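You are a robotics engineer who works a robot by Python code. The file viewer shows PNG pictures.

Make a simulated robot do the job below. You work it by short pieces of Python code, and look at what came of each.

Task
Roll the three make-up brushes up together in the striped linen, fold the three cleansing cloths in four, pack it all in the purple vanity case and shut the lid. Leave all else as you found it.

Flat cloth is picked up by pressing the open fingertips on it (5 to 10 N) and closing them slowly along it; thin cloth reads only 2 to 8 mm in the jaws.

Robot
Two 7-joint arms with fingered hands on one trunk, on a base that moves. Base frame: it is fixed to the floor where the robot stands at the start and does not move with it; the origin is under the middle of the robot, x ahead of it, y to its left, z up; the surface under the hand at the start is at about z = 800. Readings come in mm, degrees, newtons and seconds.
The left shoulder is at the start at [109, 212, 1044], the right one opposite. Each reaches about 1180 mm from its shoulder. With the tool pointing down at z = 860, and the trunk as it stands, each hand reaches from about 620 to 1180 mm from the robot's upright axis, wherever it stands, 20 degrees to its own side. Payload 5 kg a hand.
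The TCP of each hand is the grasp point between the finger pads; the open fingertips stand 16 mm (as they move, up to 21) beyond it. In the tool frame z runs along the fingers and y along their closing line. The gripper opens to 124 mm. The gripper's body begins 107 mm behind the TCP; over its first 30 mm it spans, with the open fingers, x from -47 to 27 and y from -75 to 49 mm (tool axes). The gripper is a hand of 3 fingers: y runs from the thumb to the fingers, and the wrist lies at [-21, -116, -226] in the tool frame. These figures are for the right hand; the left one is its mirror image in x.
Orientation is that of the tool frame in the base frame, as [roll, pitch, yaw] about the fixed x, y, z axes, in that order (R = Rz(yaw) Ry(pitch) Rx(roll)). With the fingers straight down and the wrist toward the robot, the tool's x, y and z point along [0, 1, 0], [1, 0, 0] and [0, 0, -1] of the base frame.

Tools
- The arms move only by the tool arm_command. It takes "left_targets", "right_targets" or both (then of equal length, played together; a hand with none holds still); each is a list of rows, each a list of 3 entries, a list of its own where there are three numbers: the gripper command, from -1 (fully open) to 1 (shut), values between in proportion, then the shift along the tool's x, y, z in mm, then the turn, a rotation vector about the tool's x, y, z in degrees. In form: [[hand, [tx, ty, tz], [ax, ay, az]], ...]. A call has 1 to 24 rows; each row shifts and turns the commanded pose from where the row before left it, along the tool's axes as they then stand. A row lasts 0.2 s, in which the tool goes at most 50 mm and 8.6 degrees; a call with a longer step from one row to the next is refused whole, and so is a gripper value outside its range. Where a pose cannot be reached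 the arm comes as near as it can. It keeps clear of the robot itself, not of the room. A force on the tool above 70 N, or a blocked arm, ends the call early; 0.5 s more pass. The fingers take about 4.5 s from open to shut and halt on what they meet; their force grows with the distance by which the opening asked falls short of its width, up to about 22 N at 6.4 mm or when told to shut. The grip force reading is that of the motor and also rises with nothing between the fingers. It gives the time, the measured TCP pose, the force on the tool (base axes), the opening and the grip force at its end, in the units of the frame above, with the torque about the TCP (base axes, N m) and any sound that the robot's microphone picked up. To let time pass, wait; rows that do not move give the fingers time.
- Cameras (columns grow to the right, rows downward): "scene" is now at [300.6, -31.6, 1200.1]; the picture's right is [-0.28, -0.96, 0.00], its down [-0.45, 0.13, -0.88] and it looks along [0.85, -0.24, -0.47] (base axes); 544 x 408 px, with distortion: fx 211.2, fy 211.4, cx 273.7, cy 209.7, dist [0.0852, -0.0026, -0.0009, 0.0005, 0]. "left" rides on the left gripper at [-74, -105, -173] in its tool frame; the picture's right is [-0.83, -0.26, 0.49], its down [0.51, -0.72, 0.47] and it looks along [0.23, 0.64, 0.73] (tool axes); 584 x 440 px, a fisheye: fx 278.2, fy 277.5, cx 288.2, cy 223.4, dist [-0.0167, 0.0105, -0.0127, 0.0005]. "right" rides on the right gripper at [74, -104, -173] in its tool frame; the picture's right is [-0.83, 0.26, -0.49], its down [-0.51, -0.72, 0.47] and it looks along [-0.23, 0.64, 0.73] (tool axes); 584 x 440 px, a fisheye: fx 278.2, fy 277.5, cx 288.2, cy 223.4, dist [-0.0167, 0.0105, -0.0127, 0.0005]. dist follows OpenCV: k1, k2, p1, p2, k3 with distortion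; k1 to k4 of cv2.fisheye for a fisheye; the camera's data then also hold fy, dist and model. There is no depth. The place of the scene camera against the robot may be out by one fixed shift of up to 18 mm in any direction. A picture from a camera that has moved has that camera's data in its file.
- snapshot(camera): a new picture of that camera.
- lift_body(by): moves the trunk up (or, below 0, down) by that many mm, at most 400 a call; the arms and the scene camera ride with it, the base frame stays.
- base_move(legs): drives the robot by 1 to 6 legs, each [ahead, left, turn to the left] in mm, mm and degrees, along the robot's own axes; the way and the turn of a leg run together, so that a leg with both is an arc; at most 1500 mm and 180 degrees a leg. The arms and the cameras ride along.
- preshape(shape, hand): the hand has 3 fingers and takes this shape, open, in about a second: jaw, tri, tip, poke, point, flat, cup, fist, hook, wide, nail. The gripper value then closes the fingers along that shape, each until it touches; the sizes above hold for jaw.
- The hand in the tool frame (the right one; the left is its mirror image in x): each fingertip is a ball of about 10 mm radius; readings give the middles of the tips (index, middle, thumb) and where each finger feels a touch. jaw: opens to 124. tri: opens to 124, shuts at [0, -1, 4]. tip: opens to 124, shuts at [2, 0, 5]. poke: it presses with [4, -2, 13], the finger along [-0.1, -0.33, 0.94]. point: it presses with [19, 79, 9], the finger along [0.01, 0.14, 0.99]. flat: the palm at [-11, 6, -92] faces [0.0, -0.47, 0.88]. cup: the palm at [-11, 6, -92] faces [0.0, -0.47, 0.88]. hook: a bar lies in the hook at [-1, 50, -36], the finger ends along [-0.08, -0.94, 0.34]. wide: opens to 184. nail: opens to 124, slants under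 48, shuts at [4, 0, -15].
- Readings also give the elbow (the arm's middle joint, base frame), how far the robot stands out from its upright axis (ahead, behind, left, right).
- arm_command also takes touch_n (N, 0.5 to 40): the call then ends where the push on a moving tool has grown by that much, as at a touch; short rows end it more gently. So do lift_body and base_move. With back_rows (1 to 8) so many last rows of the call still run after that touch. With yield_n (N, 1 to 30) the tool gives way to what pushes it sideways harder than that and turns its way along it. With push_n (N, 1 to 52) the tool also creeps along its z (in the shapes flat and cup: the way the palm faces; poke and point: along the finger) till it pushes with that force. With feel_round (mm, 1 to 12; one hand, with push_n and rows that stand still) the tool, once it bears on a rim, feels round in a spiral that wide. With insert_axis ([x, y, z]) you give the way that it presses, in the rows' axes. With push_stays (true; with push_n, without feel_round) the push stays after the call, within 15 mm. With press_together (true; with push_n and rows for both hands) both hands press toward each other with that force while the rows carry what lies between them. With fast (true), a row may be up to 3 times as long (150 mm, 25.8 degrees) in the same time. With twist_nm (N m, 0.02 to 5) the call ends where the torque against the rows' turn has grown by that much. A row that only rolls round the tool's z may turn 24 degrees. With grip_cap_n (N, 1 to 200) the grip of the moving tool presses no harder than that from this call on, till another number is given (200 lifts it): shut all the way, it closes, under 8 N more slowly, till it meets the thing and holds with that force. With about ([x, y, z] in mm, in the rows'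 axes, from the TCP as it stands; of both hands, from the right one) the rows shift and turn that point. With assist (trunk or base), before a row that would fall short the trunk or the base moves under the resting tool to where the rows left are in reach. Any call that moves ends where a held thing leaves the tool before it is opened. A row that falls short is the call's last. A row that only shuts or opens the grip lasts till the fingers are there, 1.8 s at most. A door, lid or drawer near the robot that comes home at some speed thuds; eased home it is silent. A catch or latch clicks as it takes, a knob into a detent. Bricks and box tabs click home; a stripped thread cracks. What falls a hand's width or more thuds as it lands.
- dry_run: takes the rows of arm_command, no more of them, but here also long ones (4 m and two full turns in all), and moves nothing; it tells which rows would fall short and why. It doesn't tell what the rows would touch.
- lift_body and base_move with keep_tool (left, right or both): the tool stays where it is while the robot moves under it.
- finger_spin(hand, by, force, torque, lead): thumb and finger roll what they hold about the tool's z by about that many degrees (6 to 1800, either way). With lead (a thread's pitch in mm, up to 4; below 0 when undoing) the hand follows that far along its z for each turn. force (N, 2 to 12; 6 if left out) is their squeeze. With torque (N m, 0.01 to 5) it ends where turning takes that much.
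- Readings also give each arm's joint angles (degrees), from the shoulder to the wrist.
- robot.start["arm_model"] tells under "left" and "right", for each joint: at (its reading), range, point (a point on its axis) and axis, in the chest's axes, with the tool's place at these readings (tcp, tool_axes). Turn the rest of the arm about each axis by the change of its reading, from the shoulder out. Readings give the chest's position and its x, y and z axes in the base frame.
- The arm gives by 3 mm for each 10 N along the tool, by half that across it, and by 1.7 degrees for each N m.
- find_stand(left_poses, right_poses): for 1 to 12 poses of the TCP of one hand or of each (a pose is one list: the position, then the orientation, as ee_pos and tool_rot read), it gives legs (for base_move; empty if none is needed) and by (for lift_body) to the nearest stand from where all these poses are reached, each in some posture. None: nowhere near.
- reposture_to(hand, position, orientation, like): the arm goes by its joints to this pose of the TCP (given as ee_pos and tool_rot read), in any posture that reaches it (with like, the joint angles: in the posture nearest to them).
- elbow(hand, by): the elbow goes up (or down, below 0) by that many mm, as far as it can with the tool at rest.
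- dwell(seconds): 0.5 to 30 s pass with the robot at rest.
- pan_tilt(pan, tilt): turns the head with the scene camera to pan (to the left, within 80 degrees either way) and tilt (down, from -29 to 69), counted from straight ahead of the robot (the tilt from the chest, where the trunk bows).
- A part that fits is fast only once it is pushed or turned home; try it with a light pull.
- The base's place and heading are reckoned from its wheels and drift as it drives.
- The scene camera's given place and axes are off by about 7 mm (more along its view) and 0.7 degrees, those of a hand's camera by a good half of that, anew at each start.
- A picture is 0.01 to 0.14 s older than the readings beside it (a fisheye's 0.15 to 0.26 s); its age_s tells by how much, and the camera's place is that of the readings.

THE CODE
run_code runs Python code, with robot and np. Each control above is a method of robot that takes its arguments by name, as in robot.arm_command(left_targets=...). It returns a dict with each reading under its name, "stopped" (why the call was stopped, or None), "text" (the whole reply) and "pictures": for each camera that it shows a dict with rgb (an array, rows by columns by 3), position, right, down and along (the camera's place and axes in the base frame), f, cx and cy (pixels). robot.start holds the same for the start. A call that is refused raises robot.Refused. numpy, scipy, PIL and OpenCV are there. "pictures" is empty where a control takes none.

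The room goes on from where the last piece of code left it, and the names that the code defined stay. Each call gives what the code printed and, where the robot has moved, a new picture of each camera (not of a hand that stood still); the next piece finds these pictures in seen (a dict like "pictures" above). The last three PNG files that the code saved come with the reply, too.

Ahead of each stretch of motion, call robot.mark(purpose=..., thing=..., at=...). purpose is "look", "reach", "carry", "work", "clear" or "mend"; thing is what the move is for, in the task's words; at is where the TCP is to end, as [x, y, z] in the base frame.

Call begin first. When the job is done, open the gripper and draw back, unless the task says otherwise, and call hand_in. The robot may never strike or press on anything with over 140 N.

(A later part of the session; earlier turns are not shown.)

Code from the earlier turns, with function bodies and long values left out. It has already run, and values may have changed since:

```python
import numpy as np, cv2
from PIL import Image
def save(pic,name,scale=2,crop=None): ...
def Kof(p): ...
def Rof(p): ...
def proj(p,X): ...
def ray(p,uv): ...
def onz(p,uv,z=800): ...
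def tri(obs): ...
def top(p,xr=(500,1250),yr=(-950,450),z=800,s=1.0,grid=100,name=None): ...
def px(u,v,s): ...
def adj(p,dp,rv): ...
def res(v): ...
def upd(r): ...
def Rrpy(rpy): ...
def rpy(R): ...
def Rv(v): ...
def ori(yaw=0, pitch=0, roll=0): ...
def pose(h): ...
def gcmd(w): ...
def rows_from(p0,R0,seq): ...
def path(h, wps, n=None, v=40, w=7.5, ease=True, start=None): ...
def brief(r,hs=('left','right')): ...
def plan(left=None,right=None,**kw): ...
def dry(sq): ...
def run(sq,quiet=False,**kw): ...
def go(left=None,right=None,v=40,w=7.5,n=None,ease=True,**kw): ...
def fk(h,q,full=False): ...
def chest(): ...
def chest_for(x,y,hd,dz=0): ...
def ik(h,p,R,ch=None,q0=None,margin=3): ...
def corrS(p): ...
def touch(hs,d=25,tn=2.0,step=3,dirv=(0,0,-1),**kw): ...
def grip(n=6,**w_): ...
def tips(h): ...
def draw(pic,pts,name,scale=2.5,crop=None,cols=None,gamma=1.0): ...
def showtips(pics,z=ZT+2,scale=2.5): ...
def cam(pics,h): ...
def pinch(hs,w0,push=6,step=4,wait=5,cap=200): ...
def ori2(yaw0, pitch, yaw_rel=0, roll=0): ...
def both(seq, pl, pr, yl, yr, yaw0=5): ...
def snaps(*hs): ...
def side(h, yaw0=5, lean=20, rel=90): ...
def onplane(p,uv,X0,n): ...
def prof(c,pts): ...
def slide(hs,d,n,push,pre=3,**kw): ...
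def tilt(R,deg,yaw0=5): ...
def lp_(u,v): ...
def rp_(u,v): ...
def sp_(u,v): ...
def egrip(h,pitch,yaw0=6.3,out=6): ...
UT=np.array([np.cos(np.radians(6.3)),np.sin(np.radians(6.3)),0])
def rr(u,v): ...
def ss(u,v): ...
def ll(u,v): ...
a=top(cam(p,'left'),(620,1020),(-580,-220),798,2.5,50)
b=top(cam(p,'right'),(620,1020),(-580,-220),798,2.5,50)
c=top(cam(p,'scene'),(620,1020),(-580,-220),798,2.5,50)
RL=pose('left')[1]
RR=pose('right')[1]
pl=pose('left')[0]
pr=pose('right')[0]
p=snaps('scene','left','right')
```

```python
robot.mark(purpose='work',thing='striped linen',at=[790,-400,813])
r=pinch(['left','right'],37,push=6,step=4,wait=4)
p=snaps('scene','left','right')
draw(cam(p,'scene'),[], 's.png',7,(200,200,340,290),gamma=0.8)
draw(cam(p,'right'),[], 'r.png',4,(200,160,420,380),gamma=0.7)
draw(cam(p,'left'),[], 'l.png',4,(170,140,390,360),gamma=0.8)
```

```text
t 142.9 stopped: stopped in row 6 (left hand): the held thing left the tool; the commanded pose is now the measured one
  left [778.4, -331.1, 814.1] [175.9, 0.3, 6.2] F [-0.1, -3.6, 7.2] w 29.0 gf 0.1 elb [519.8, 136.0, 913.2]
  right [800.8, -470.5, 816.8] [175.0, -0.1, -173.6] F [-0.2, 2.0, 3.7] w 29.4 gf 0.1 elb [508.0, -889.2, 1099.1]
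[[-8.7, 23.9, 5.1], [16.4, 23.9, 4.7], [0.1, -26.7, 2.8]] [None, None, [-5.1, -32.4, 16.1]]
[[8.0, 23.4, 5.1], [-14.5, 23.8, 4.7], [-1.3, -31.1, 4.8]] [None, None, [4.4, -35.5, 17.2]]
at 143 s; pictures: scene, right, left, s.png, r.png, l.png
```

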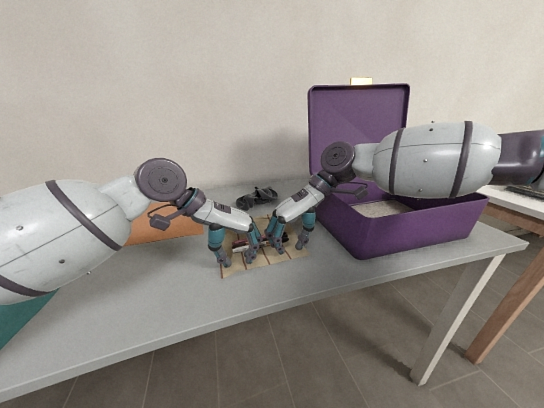

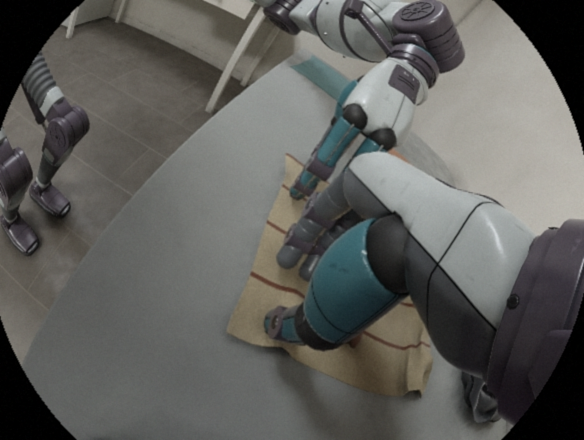

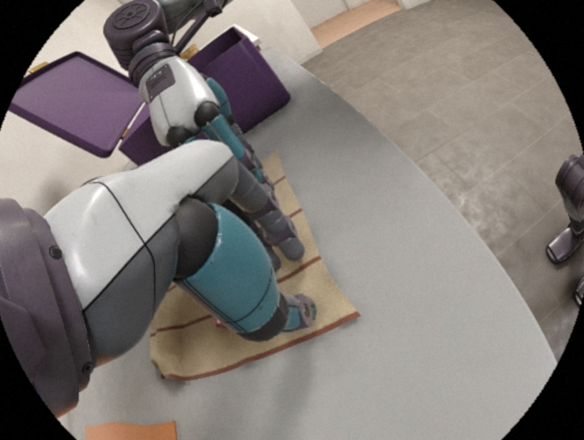

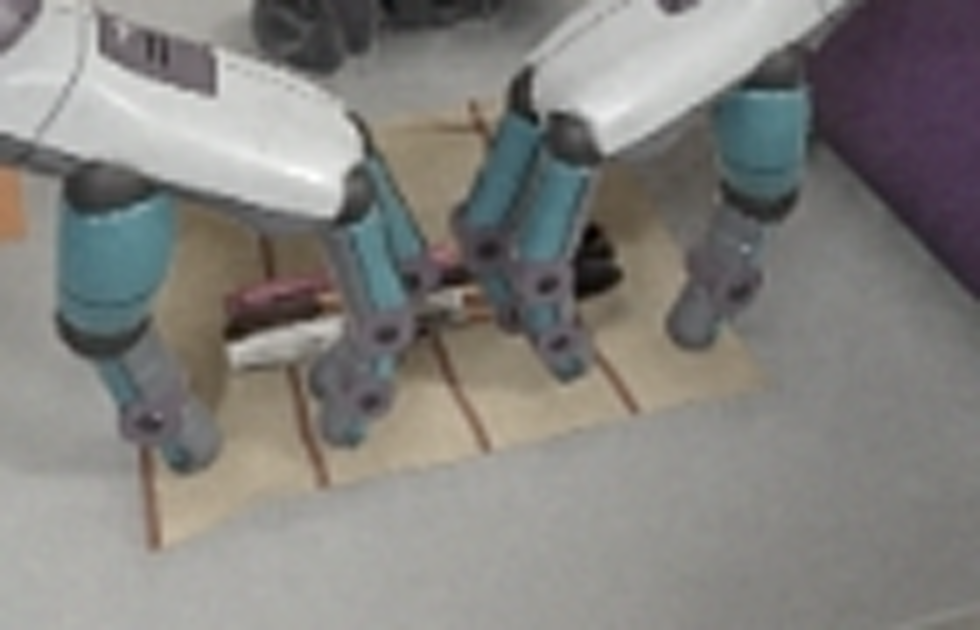

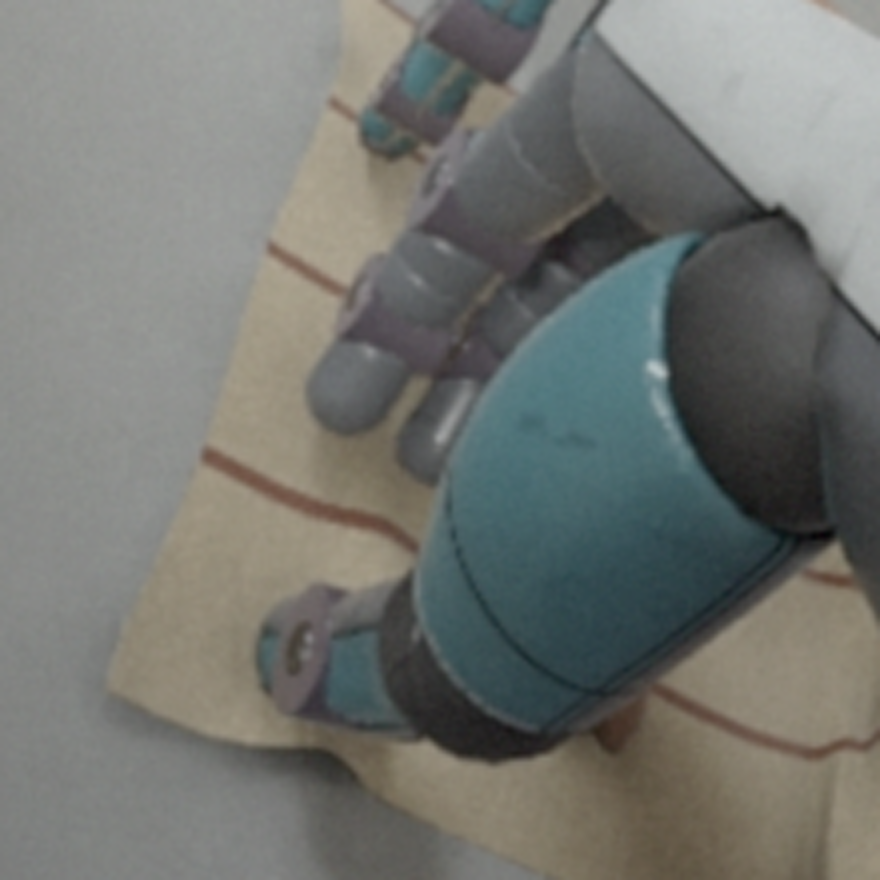

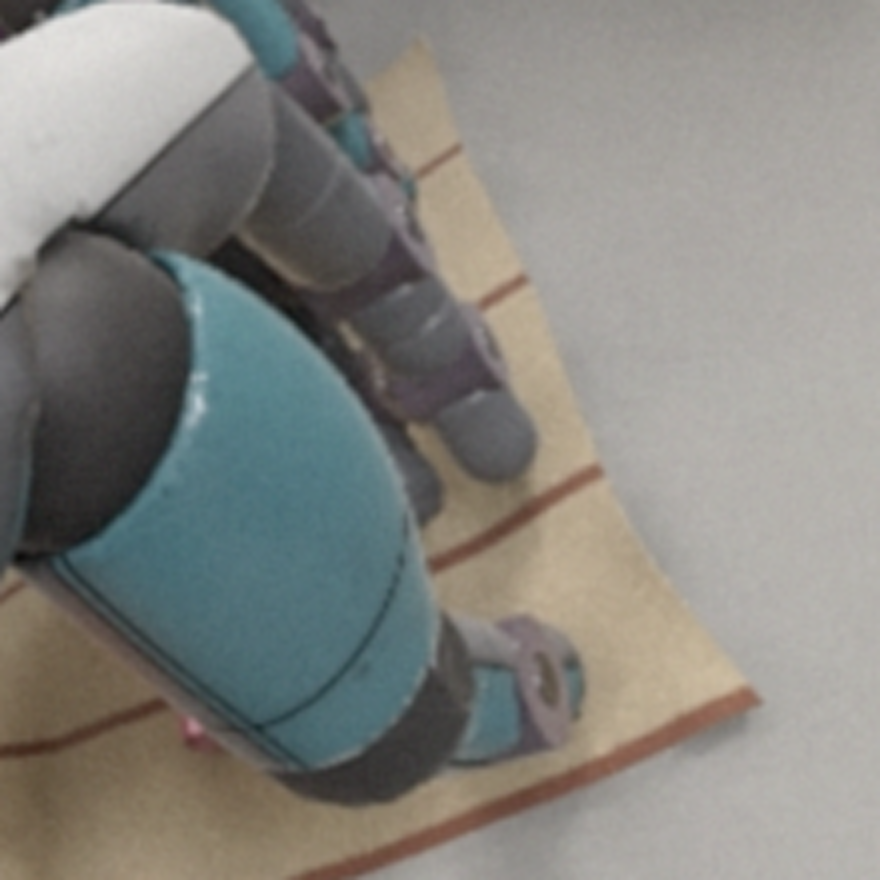

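```python
ws=[27,23,19,15,11,7,0,0]
r=run({h:[(*pose(h),gcmd(x)) for x in ws] for h in('left','right')},push_n=6)
for h in('left','right'): print(r[h+'_fingertips'],r.get(h+'_touch'))
p=snaps('scene','left','right')
draw(cam(p,'scene'),[], 's.png',7,(200,200,340,290),gamma=0.8)
draw(cam(p,'right'),[], 'r.png',4,(200,160,420,380),gamma=0.7)
draw(cam(p,'left'),[], 'l.png',4,(170,140,390,360),gamma=0.8)
```

```text
t 147.2 stopped: None
  left [778.6, -330.3, 811.1] [175.8, 0.3, 6.2] F [0.1, 0.7, 4.8] w 2.6 gf 22.1 elb [519.1, 136.0, 910.9]
  right [801.6, -470.0, 810.3] [174.7, -0.1, -173.6] F [1.2, 0.3, 5.0] w 6.2 gf 22.2 elb [507.9, -889.0, 1096.0]
[[-7.6, 8.4, 4.3], [15.3, 6.4, 2.1], [0.6, -6.7, 0.6]] [None, None, [-4.0, -11.0, 14.1]]
[[8.8, 10.1, 2.8], [-16.2, 8.7, 2.1], [-0.2, -2.1, 0.1]] None
at 147 s; pictures: scene, right, left, s.png, r.png, l.png
```

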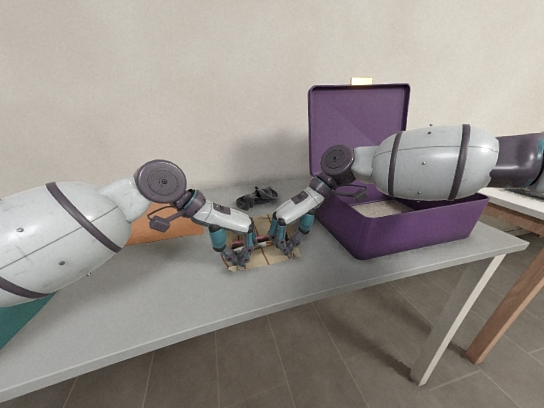

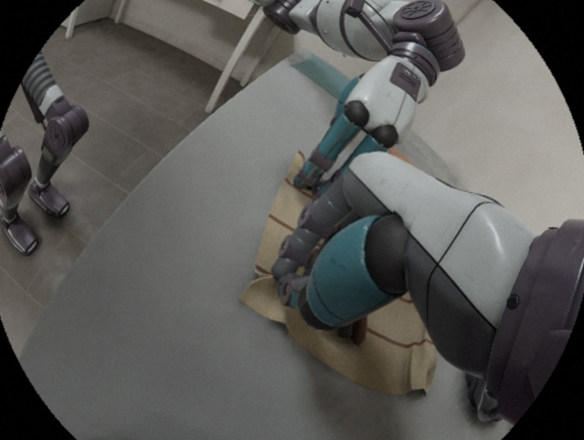

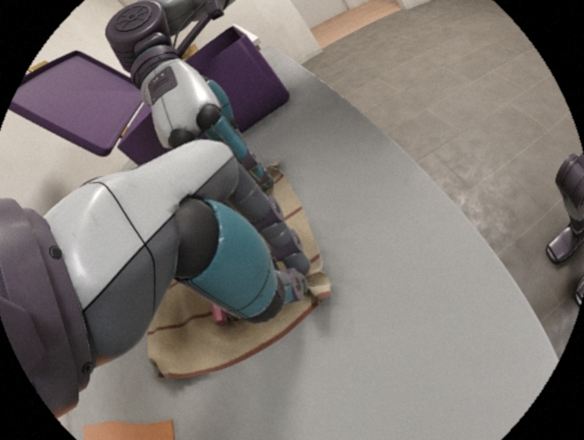

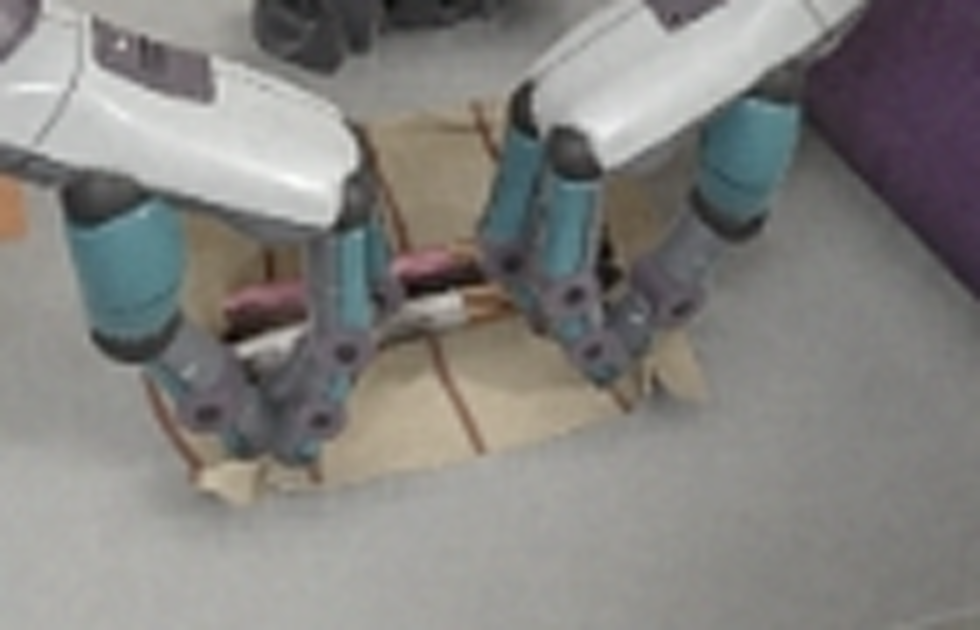

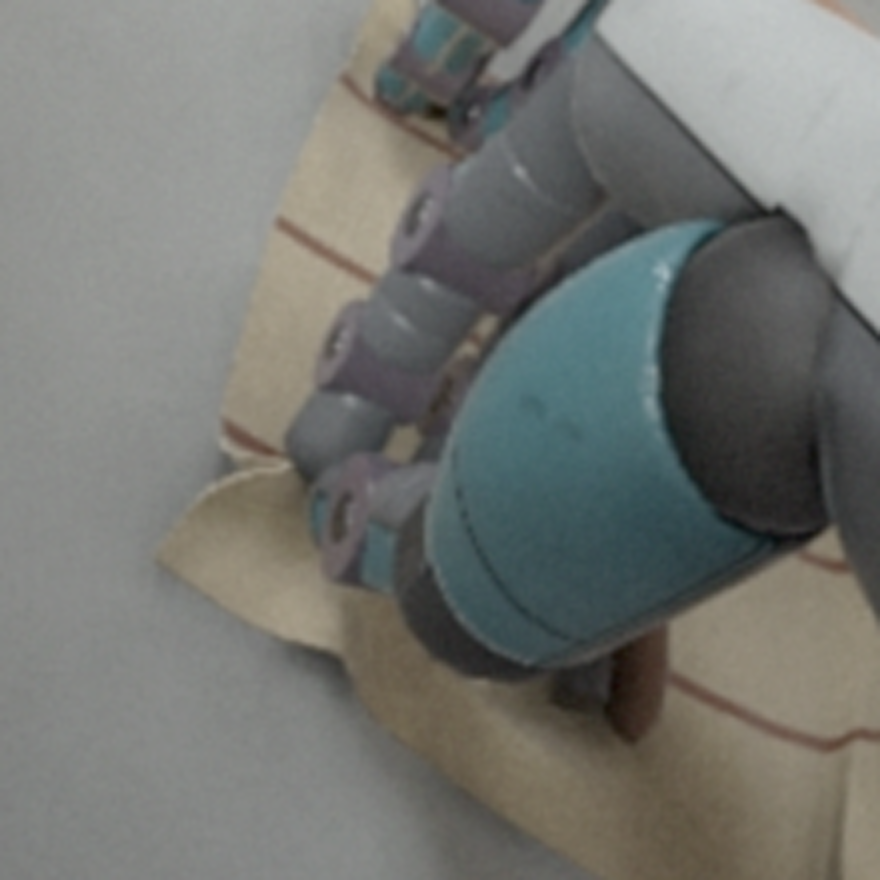

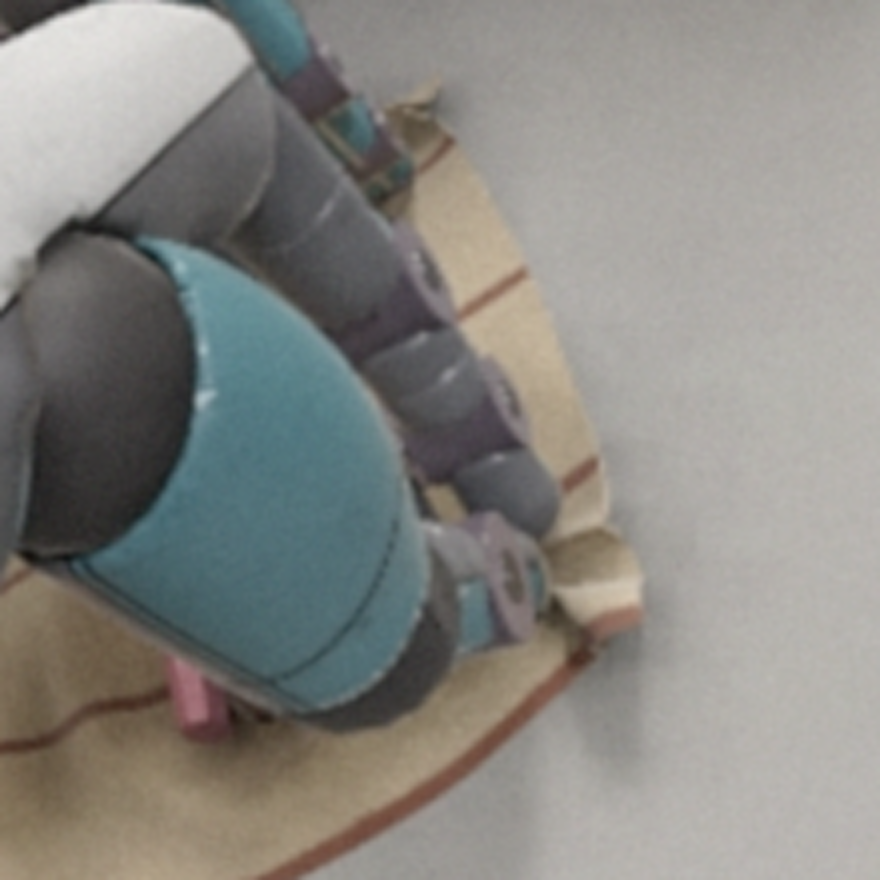

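```python
robot.mark(purpose='work',thing='striped linen',at=[662,-414,818])
pl,RL=pose('left'); pr,RR=pose('right')
r=go(left=[([pl[0],pl[1]+1,816.5],RL),(np.r_[(pl-UT*22)[:2],818]+[0,1,0],RL)],right=[([pr[0],pr[1]-1,816.5],RR),(np.r_[(pr-UT*24)[:2],818]-[0,1,0],RR)],n=6)
p=snaps('scene','left','right')
draw(cam(p,'scene'),[], 's.png',7,(200,200,340,290),gamma=0.8)
draw(cam(p,'right'),[], 'r.png',4,(200,160,420,380),gamma=0.7)
draw(cam(p,'left'),[], 'l.png',4,(170,140,390,360),gamma=0.8)
```

```text
t 148.7 stopped: stopped in row 5 (right hand): the held thing left the tool; the commanded pose is now the measured one
  left [766.3, -329.7, 815.4] [175.8, 0.3, 6.3] F [0.2, -0.4, 0.4] w 0.0 gf 21.8 elb [515.0, 142.1, 910.9]
  right [786.5, -473.7, 815.7] [174.9, -0.1, -173.6] F [0.1, 0.1, -0.3] w 0.0 gf 0.0 elb [498.0, -898.1, 1099.0]
at 150 s; pictures: scene, right, left, s.png, r.png, l.png
```

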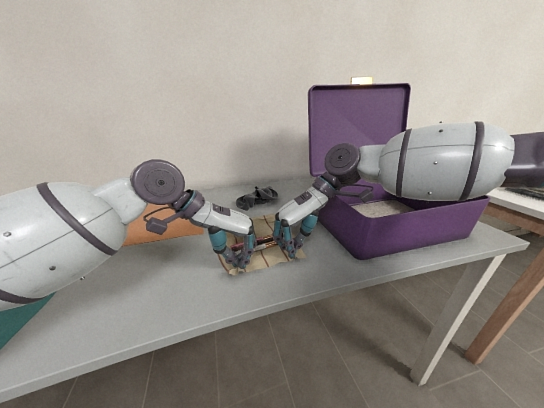

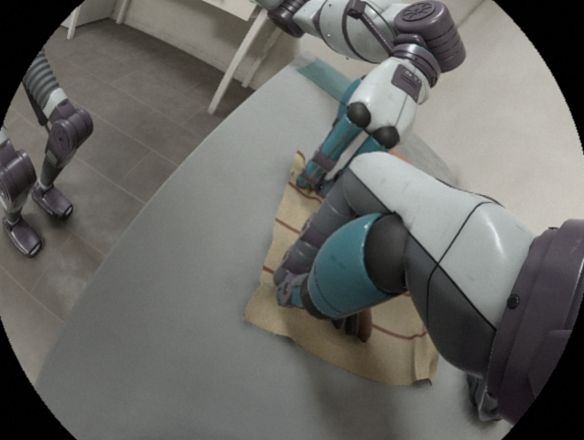

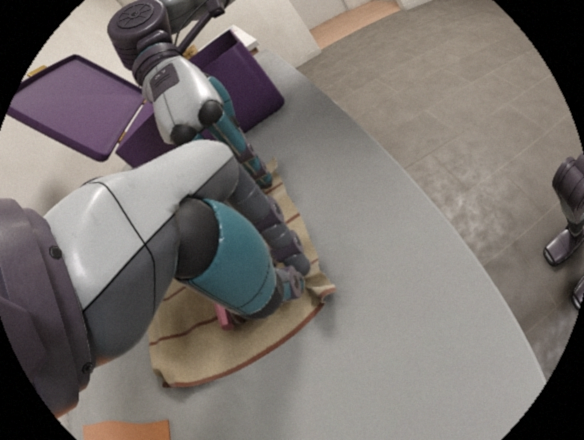

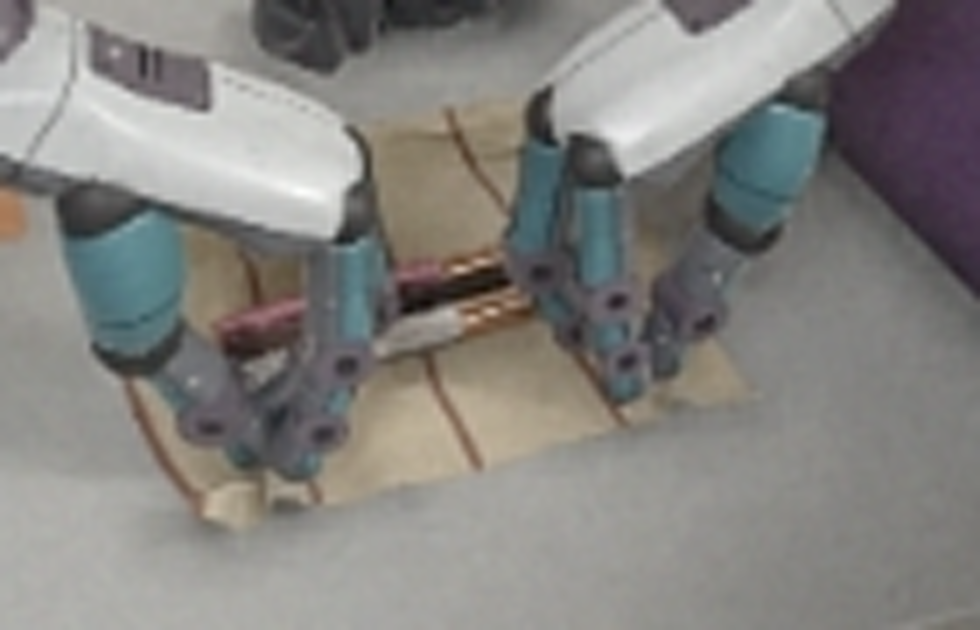

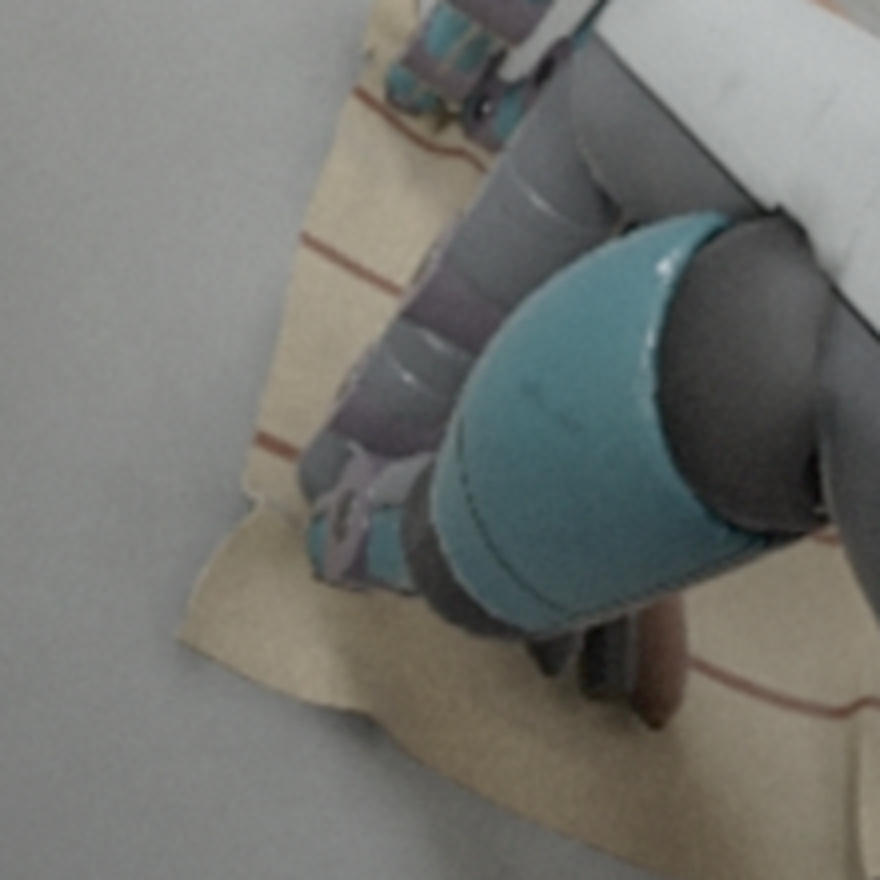

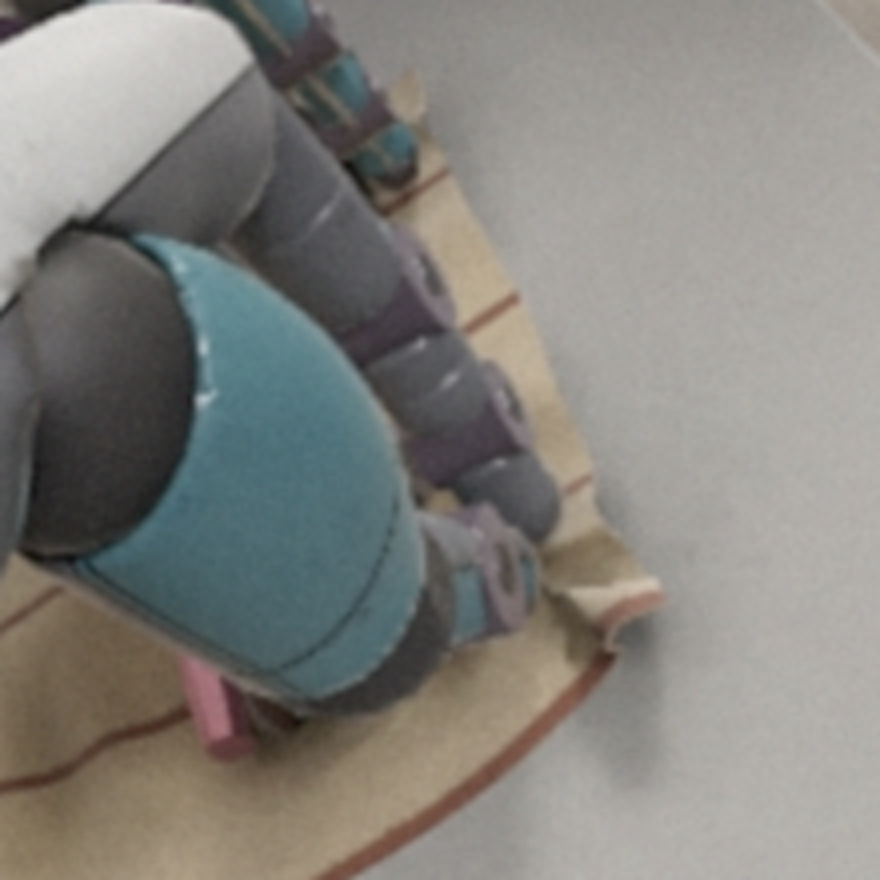

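```python
a=top(cam(p,'left'),(620,1020),(-580,-220),798,2.5,50)
b=top(cam(p,'right'),(620,1020),(-580,-220),798,2.5,50)
c=top(cam(p,'scene'),(620,1020),(-580,-220),798,2.5,50)
Image.fromarray(a).save('l.png');Image.fromarray(b).save('r.png');Image.fromarray(c).save('s.png')
print(tips('right'),tips('left'))
```

```text
[[ 777.2 -464.   811.5]
 [ 801.5 -463.4  810.7]
 [ 787.2 -481.5  810.8]] [[ 759.8 -338.4  810.7]
 [ 781.3 -334.2  812.2]
 [ 767.4 -324.1  813.8]]
at 150 s; pictures: l.png, r.png, s.png
```

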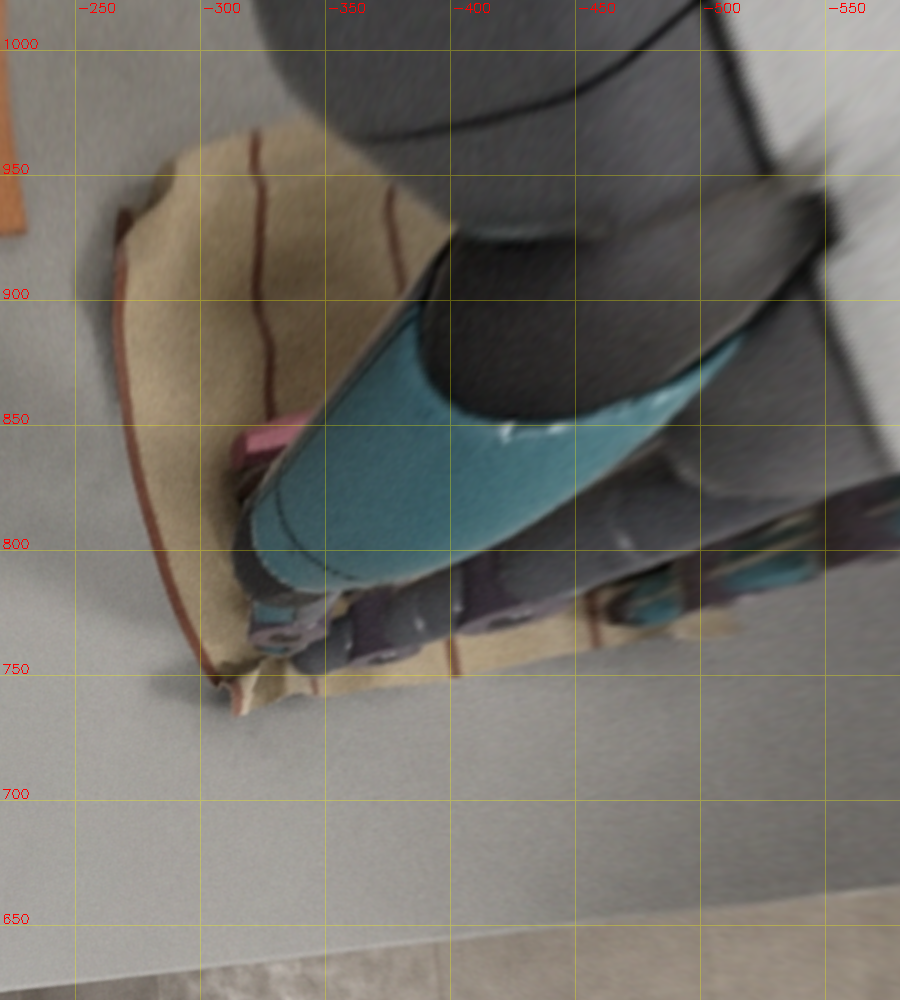

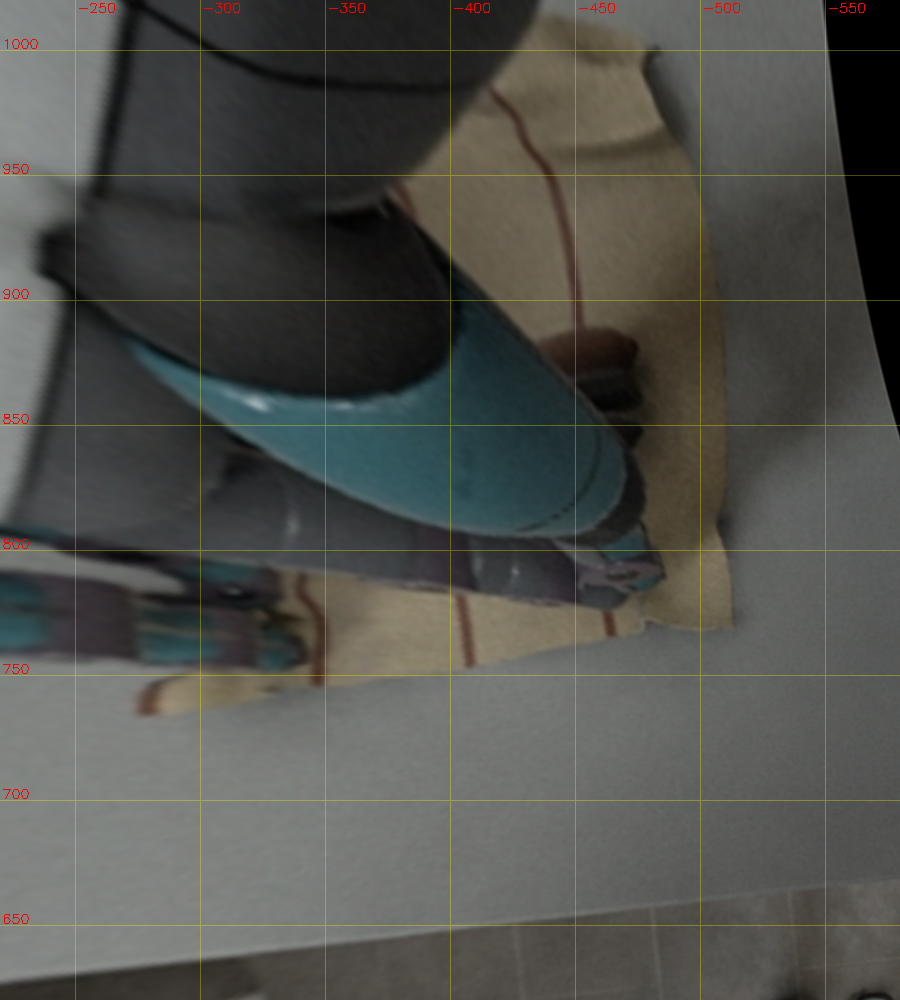

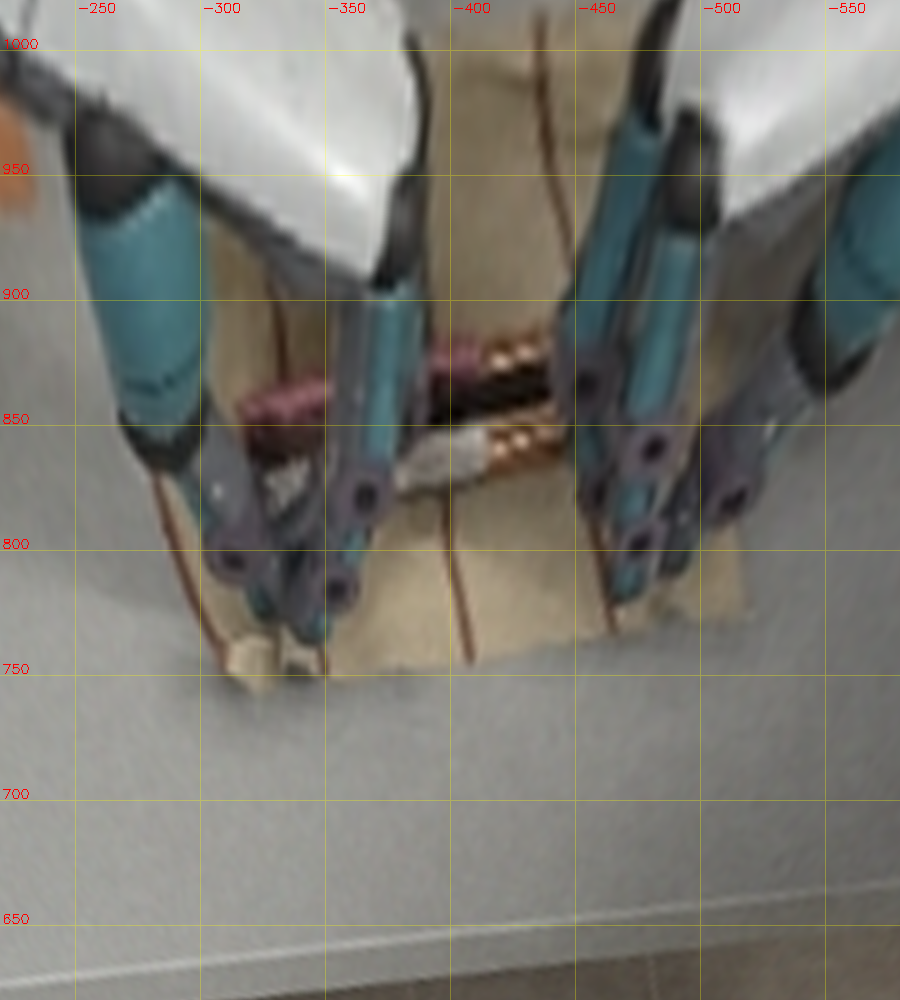

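```python
robot.mark(purpose='mend',thing='striped linen',at=[796,-465,812])
pr,RR=pose('right')
r=go(right=[(pr+[2,2,8],RR,gcmd(44)),([795,-464,825],RR)],n=3,ease=False)
r=grip(n=1,right=44)
r=go(right=[([796,-464,818],RR)],n=2,ease=False,quiet=True)
print(tips('right'))
r=pinch(['right'],44,push=7,step=4,wait=5)
p=snaps('scene','left','right')
draw(cam(p,'scene'),[], 's.png',7,(200,200,340,290),gamma=0.8)
draw(cam(p,'right'),[], 'r.png',4,(200,160,420,380),gamma=0.7)
```

```text
t 151.3 stopped: None
  right [795.3, -463.4, 824.5] [174.8, -0.2, -173.6] F [-0.1, 0.2, -0.7] w 40.0 gf 0.0 elb [507.1, -889.0, 1103.8]
t 151.6 stopped: None
  right [795.3, -463.7, 824.4] [174.8, -0.2, -173.6] F [-0.2, -0.2, -0.5] w 40.3 gf 0.0 elb [507.1, -889.0, 1103.8]
[[ 783.2 -432.2  817.1]
 [ 809.  -429.7  816.7]
 [ 799.9 -496.9  811.2]]
t 157.3 stopped: None
  right [796.6, -463.3, 810.3] [174.7, 0.0, -173.7] F [2.2, -0.2, 7.1] w 6.8 gf 22.0 elb [508.8, -887.9, 1099.1]
[[9.0, 8.9, 2.7], [-15.4, 8.4, 2.2], [-0.6, -2.7, 0.1]] None
at 157 s; pictures: scene, right, s.png, r.png
```

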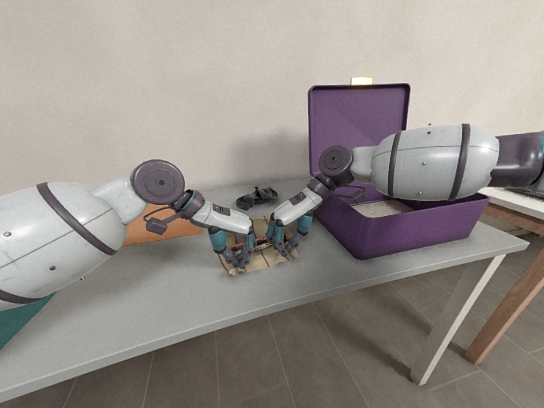

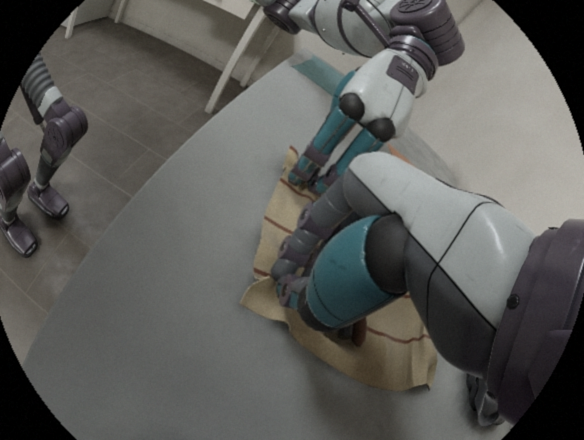

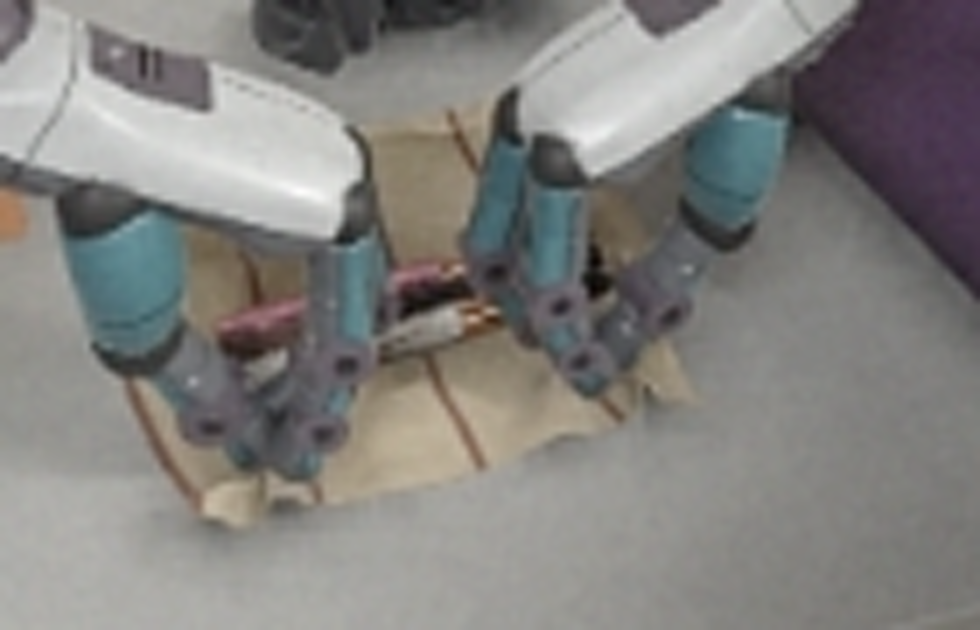

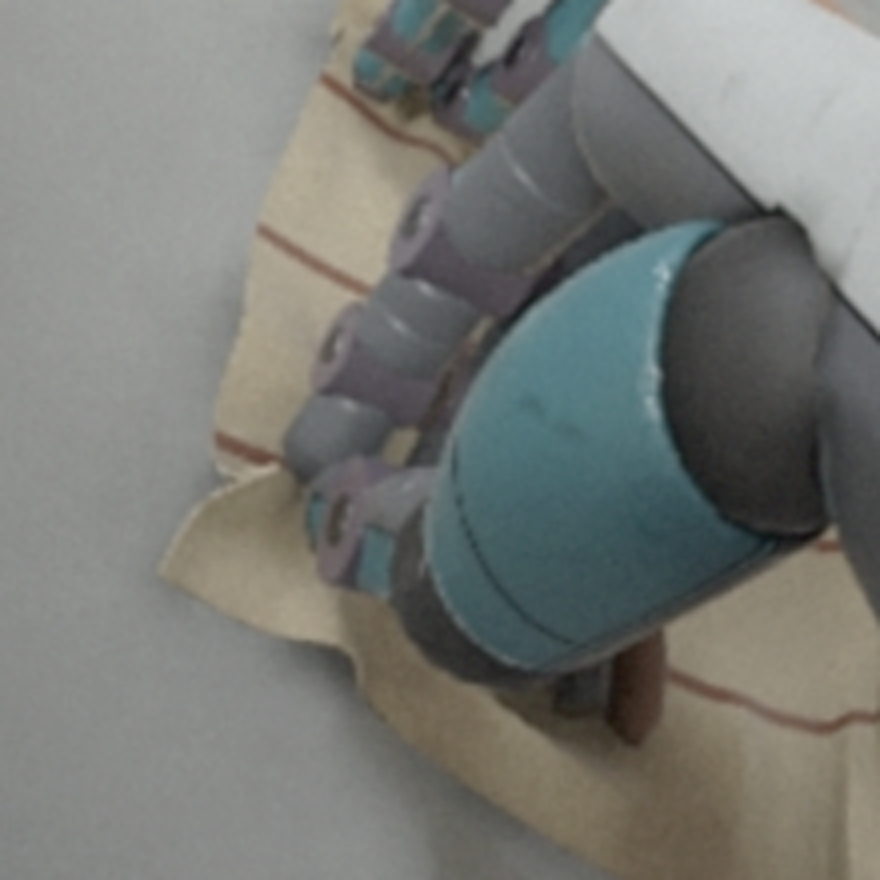

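```python
pr,RR=pose('right')
r=go(right=[([pr[0]-2,pr[1],818],RR)],n=4,ease=False)
print(r['right_fingertips'],r.get('right_touch'))
p=snaps('scene','left','right')
draw(cam(p,'scene'),[], 's.png',7,(200,200,340,290),gamma=0.8)
draw(cam(p,'right'),[], 'r.png',4,(200,160,420,380),gamma=0.7)
```

```text
t 158.7 stopped: stopped in row 4 (right hand): the held thing left the tool; the commanded pose is now the measured one
  right [793.6, -463.7, 814.2] [174.9, -0.1, -173.6] F [-0.2, 0.0, -0.2] w 0.7 gf 0.0 elb [506.9, -890.1, 1101.0]
[[8.6, 10.2, 5.3], [-16.0, 9.7, 3.6], [-0.9, -7.8, 2.7]] None
at 160 s; pictures: scene, right, s.png, r.png
```

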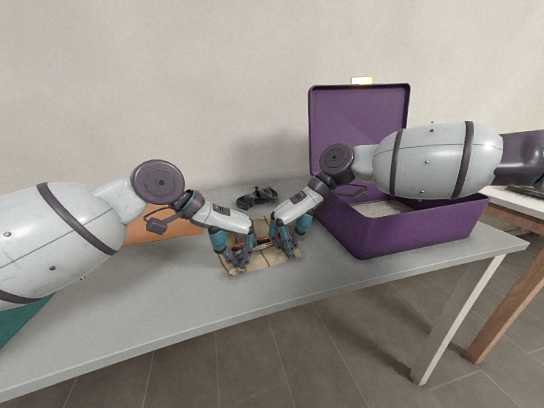

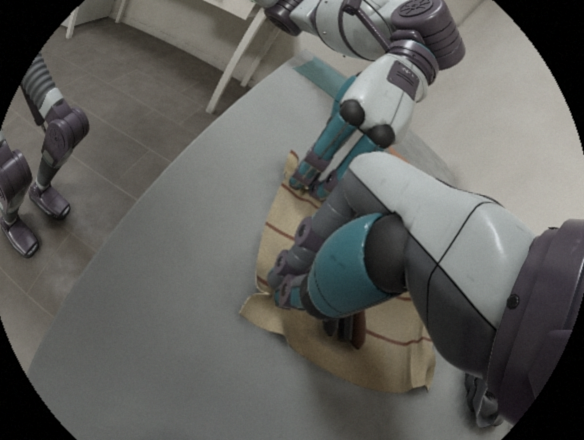

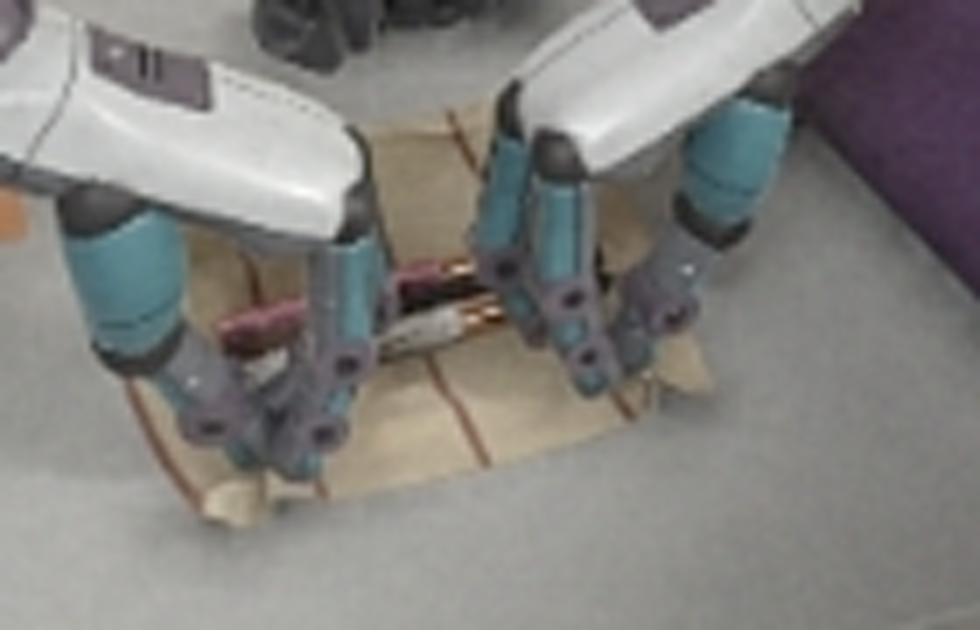

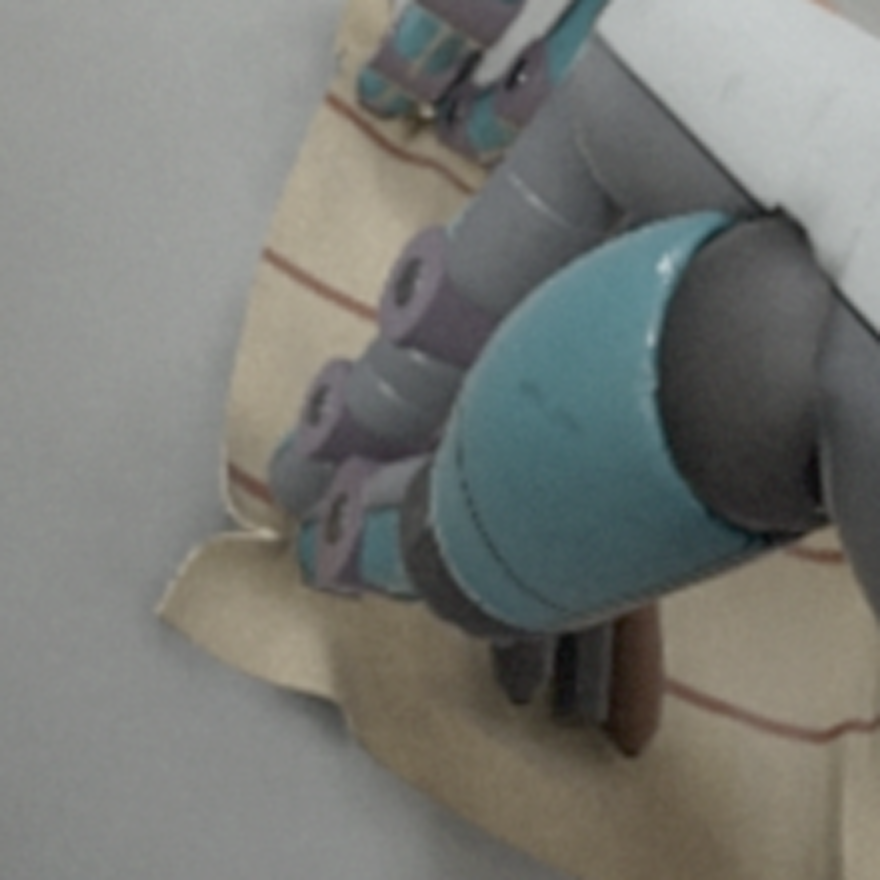

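```python
r=grip(n=2,right=0)
print(r['right_fingertips'])
pr,RR=pose('right')
r=go(right=[([pr[0]-14,pr[1]-3,817.5],RR)],n=4,ease=False)
print(r['right_fingertips'],r.get('right_touch'))
p=snaps('scene','left','right')
draw(cam(p,'scene'),[], 's.png',7,(200,200,340,290),gamma=0.8)
draw(cam(p,'right'),[], 'r.png',4,(200,160,420,380),gamma=0.7)
```

```text
t 160.5 stopped: None
  right [793.6, -463.6, 814.1] [174.9, -0.1, -173.6] F [0.0, -0.2, -0.1] w 0.0 gf 22.2 elb [506.9, -890.1, 1101.0]
[[8.9, 0.7, 3.4], [-16.0, 6.3, 6.3], [-3.5, 0.4, 2.9]]
t 162.0 stopped: None
  right [779.3, -466.7, 817.7] [174.9, 0.0, -173.6] F [0.2, -0.2, -0.4] w 0.0 gf 22.3 elb [497.0, -898.0, 1103.1]
[[4.9, 0.2, 3.7], [-18.0, 7.8, 7.0], [-7.9, 0.3, 1.9]] None
at 163 s; pictures: scene, right, s.png, r.png
```

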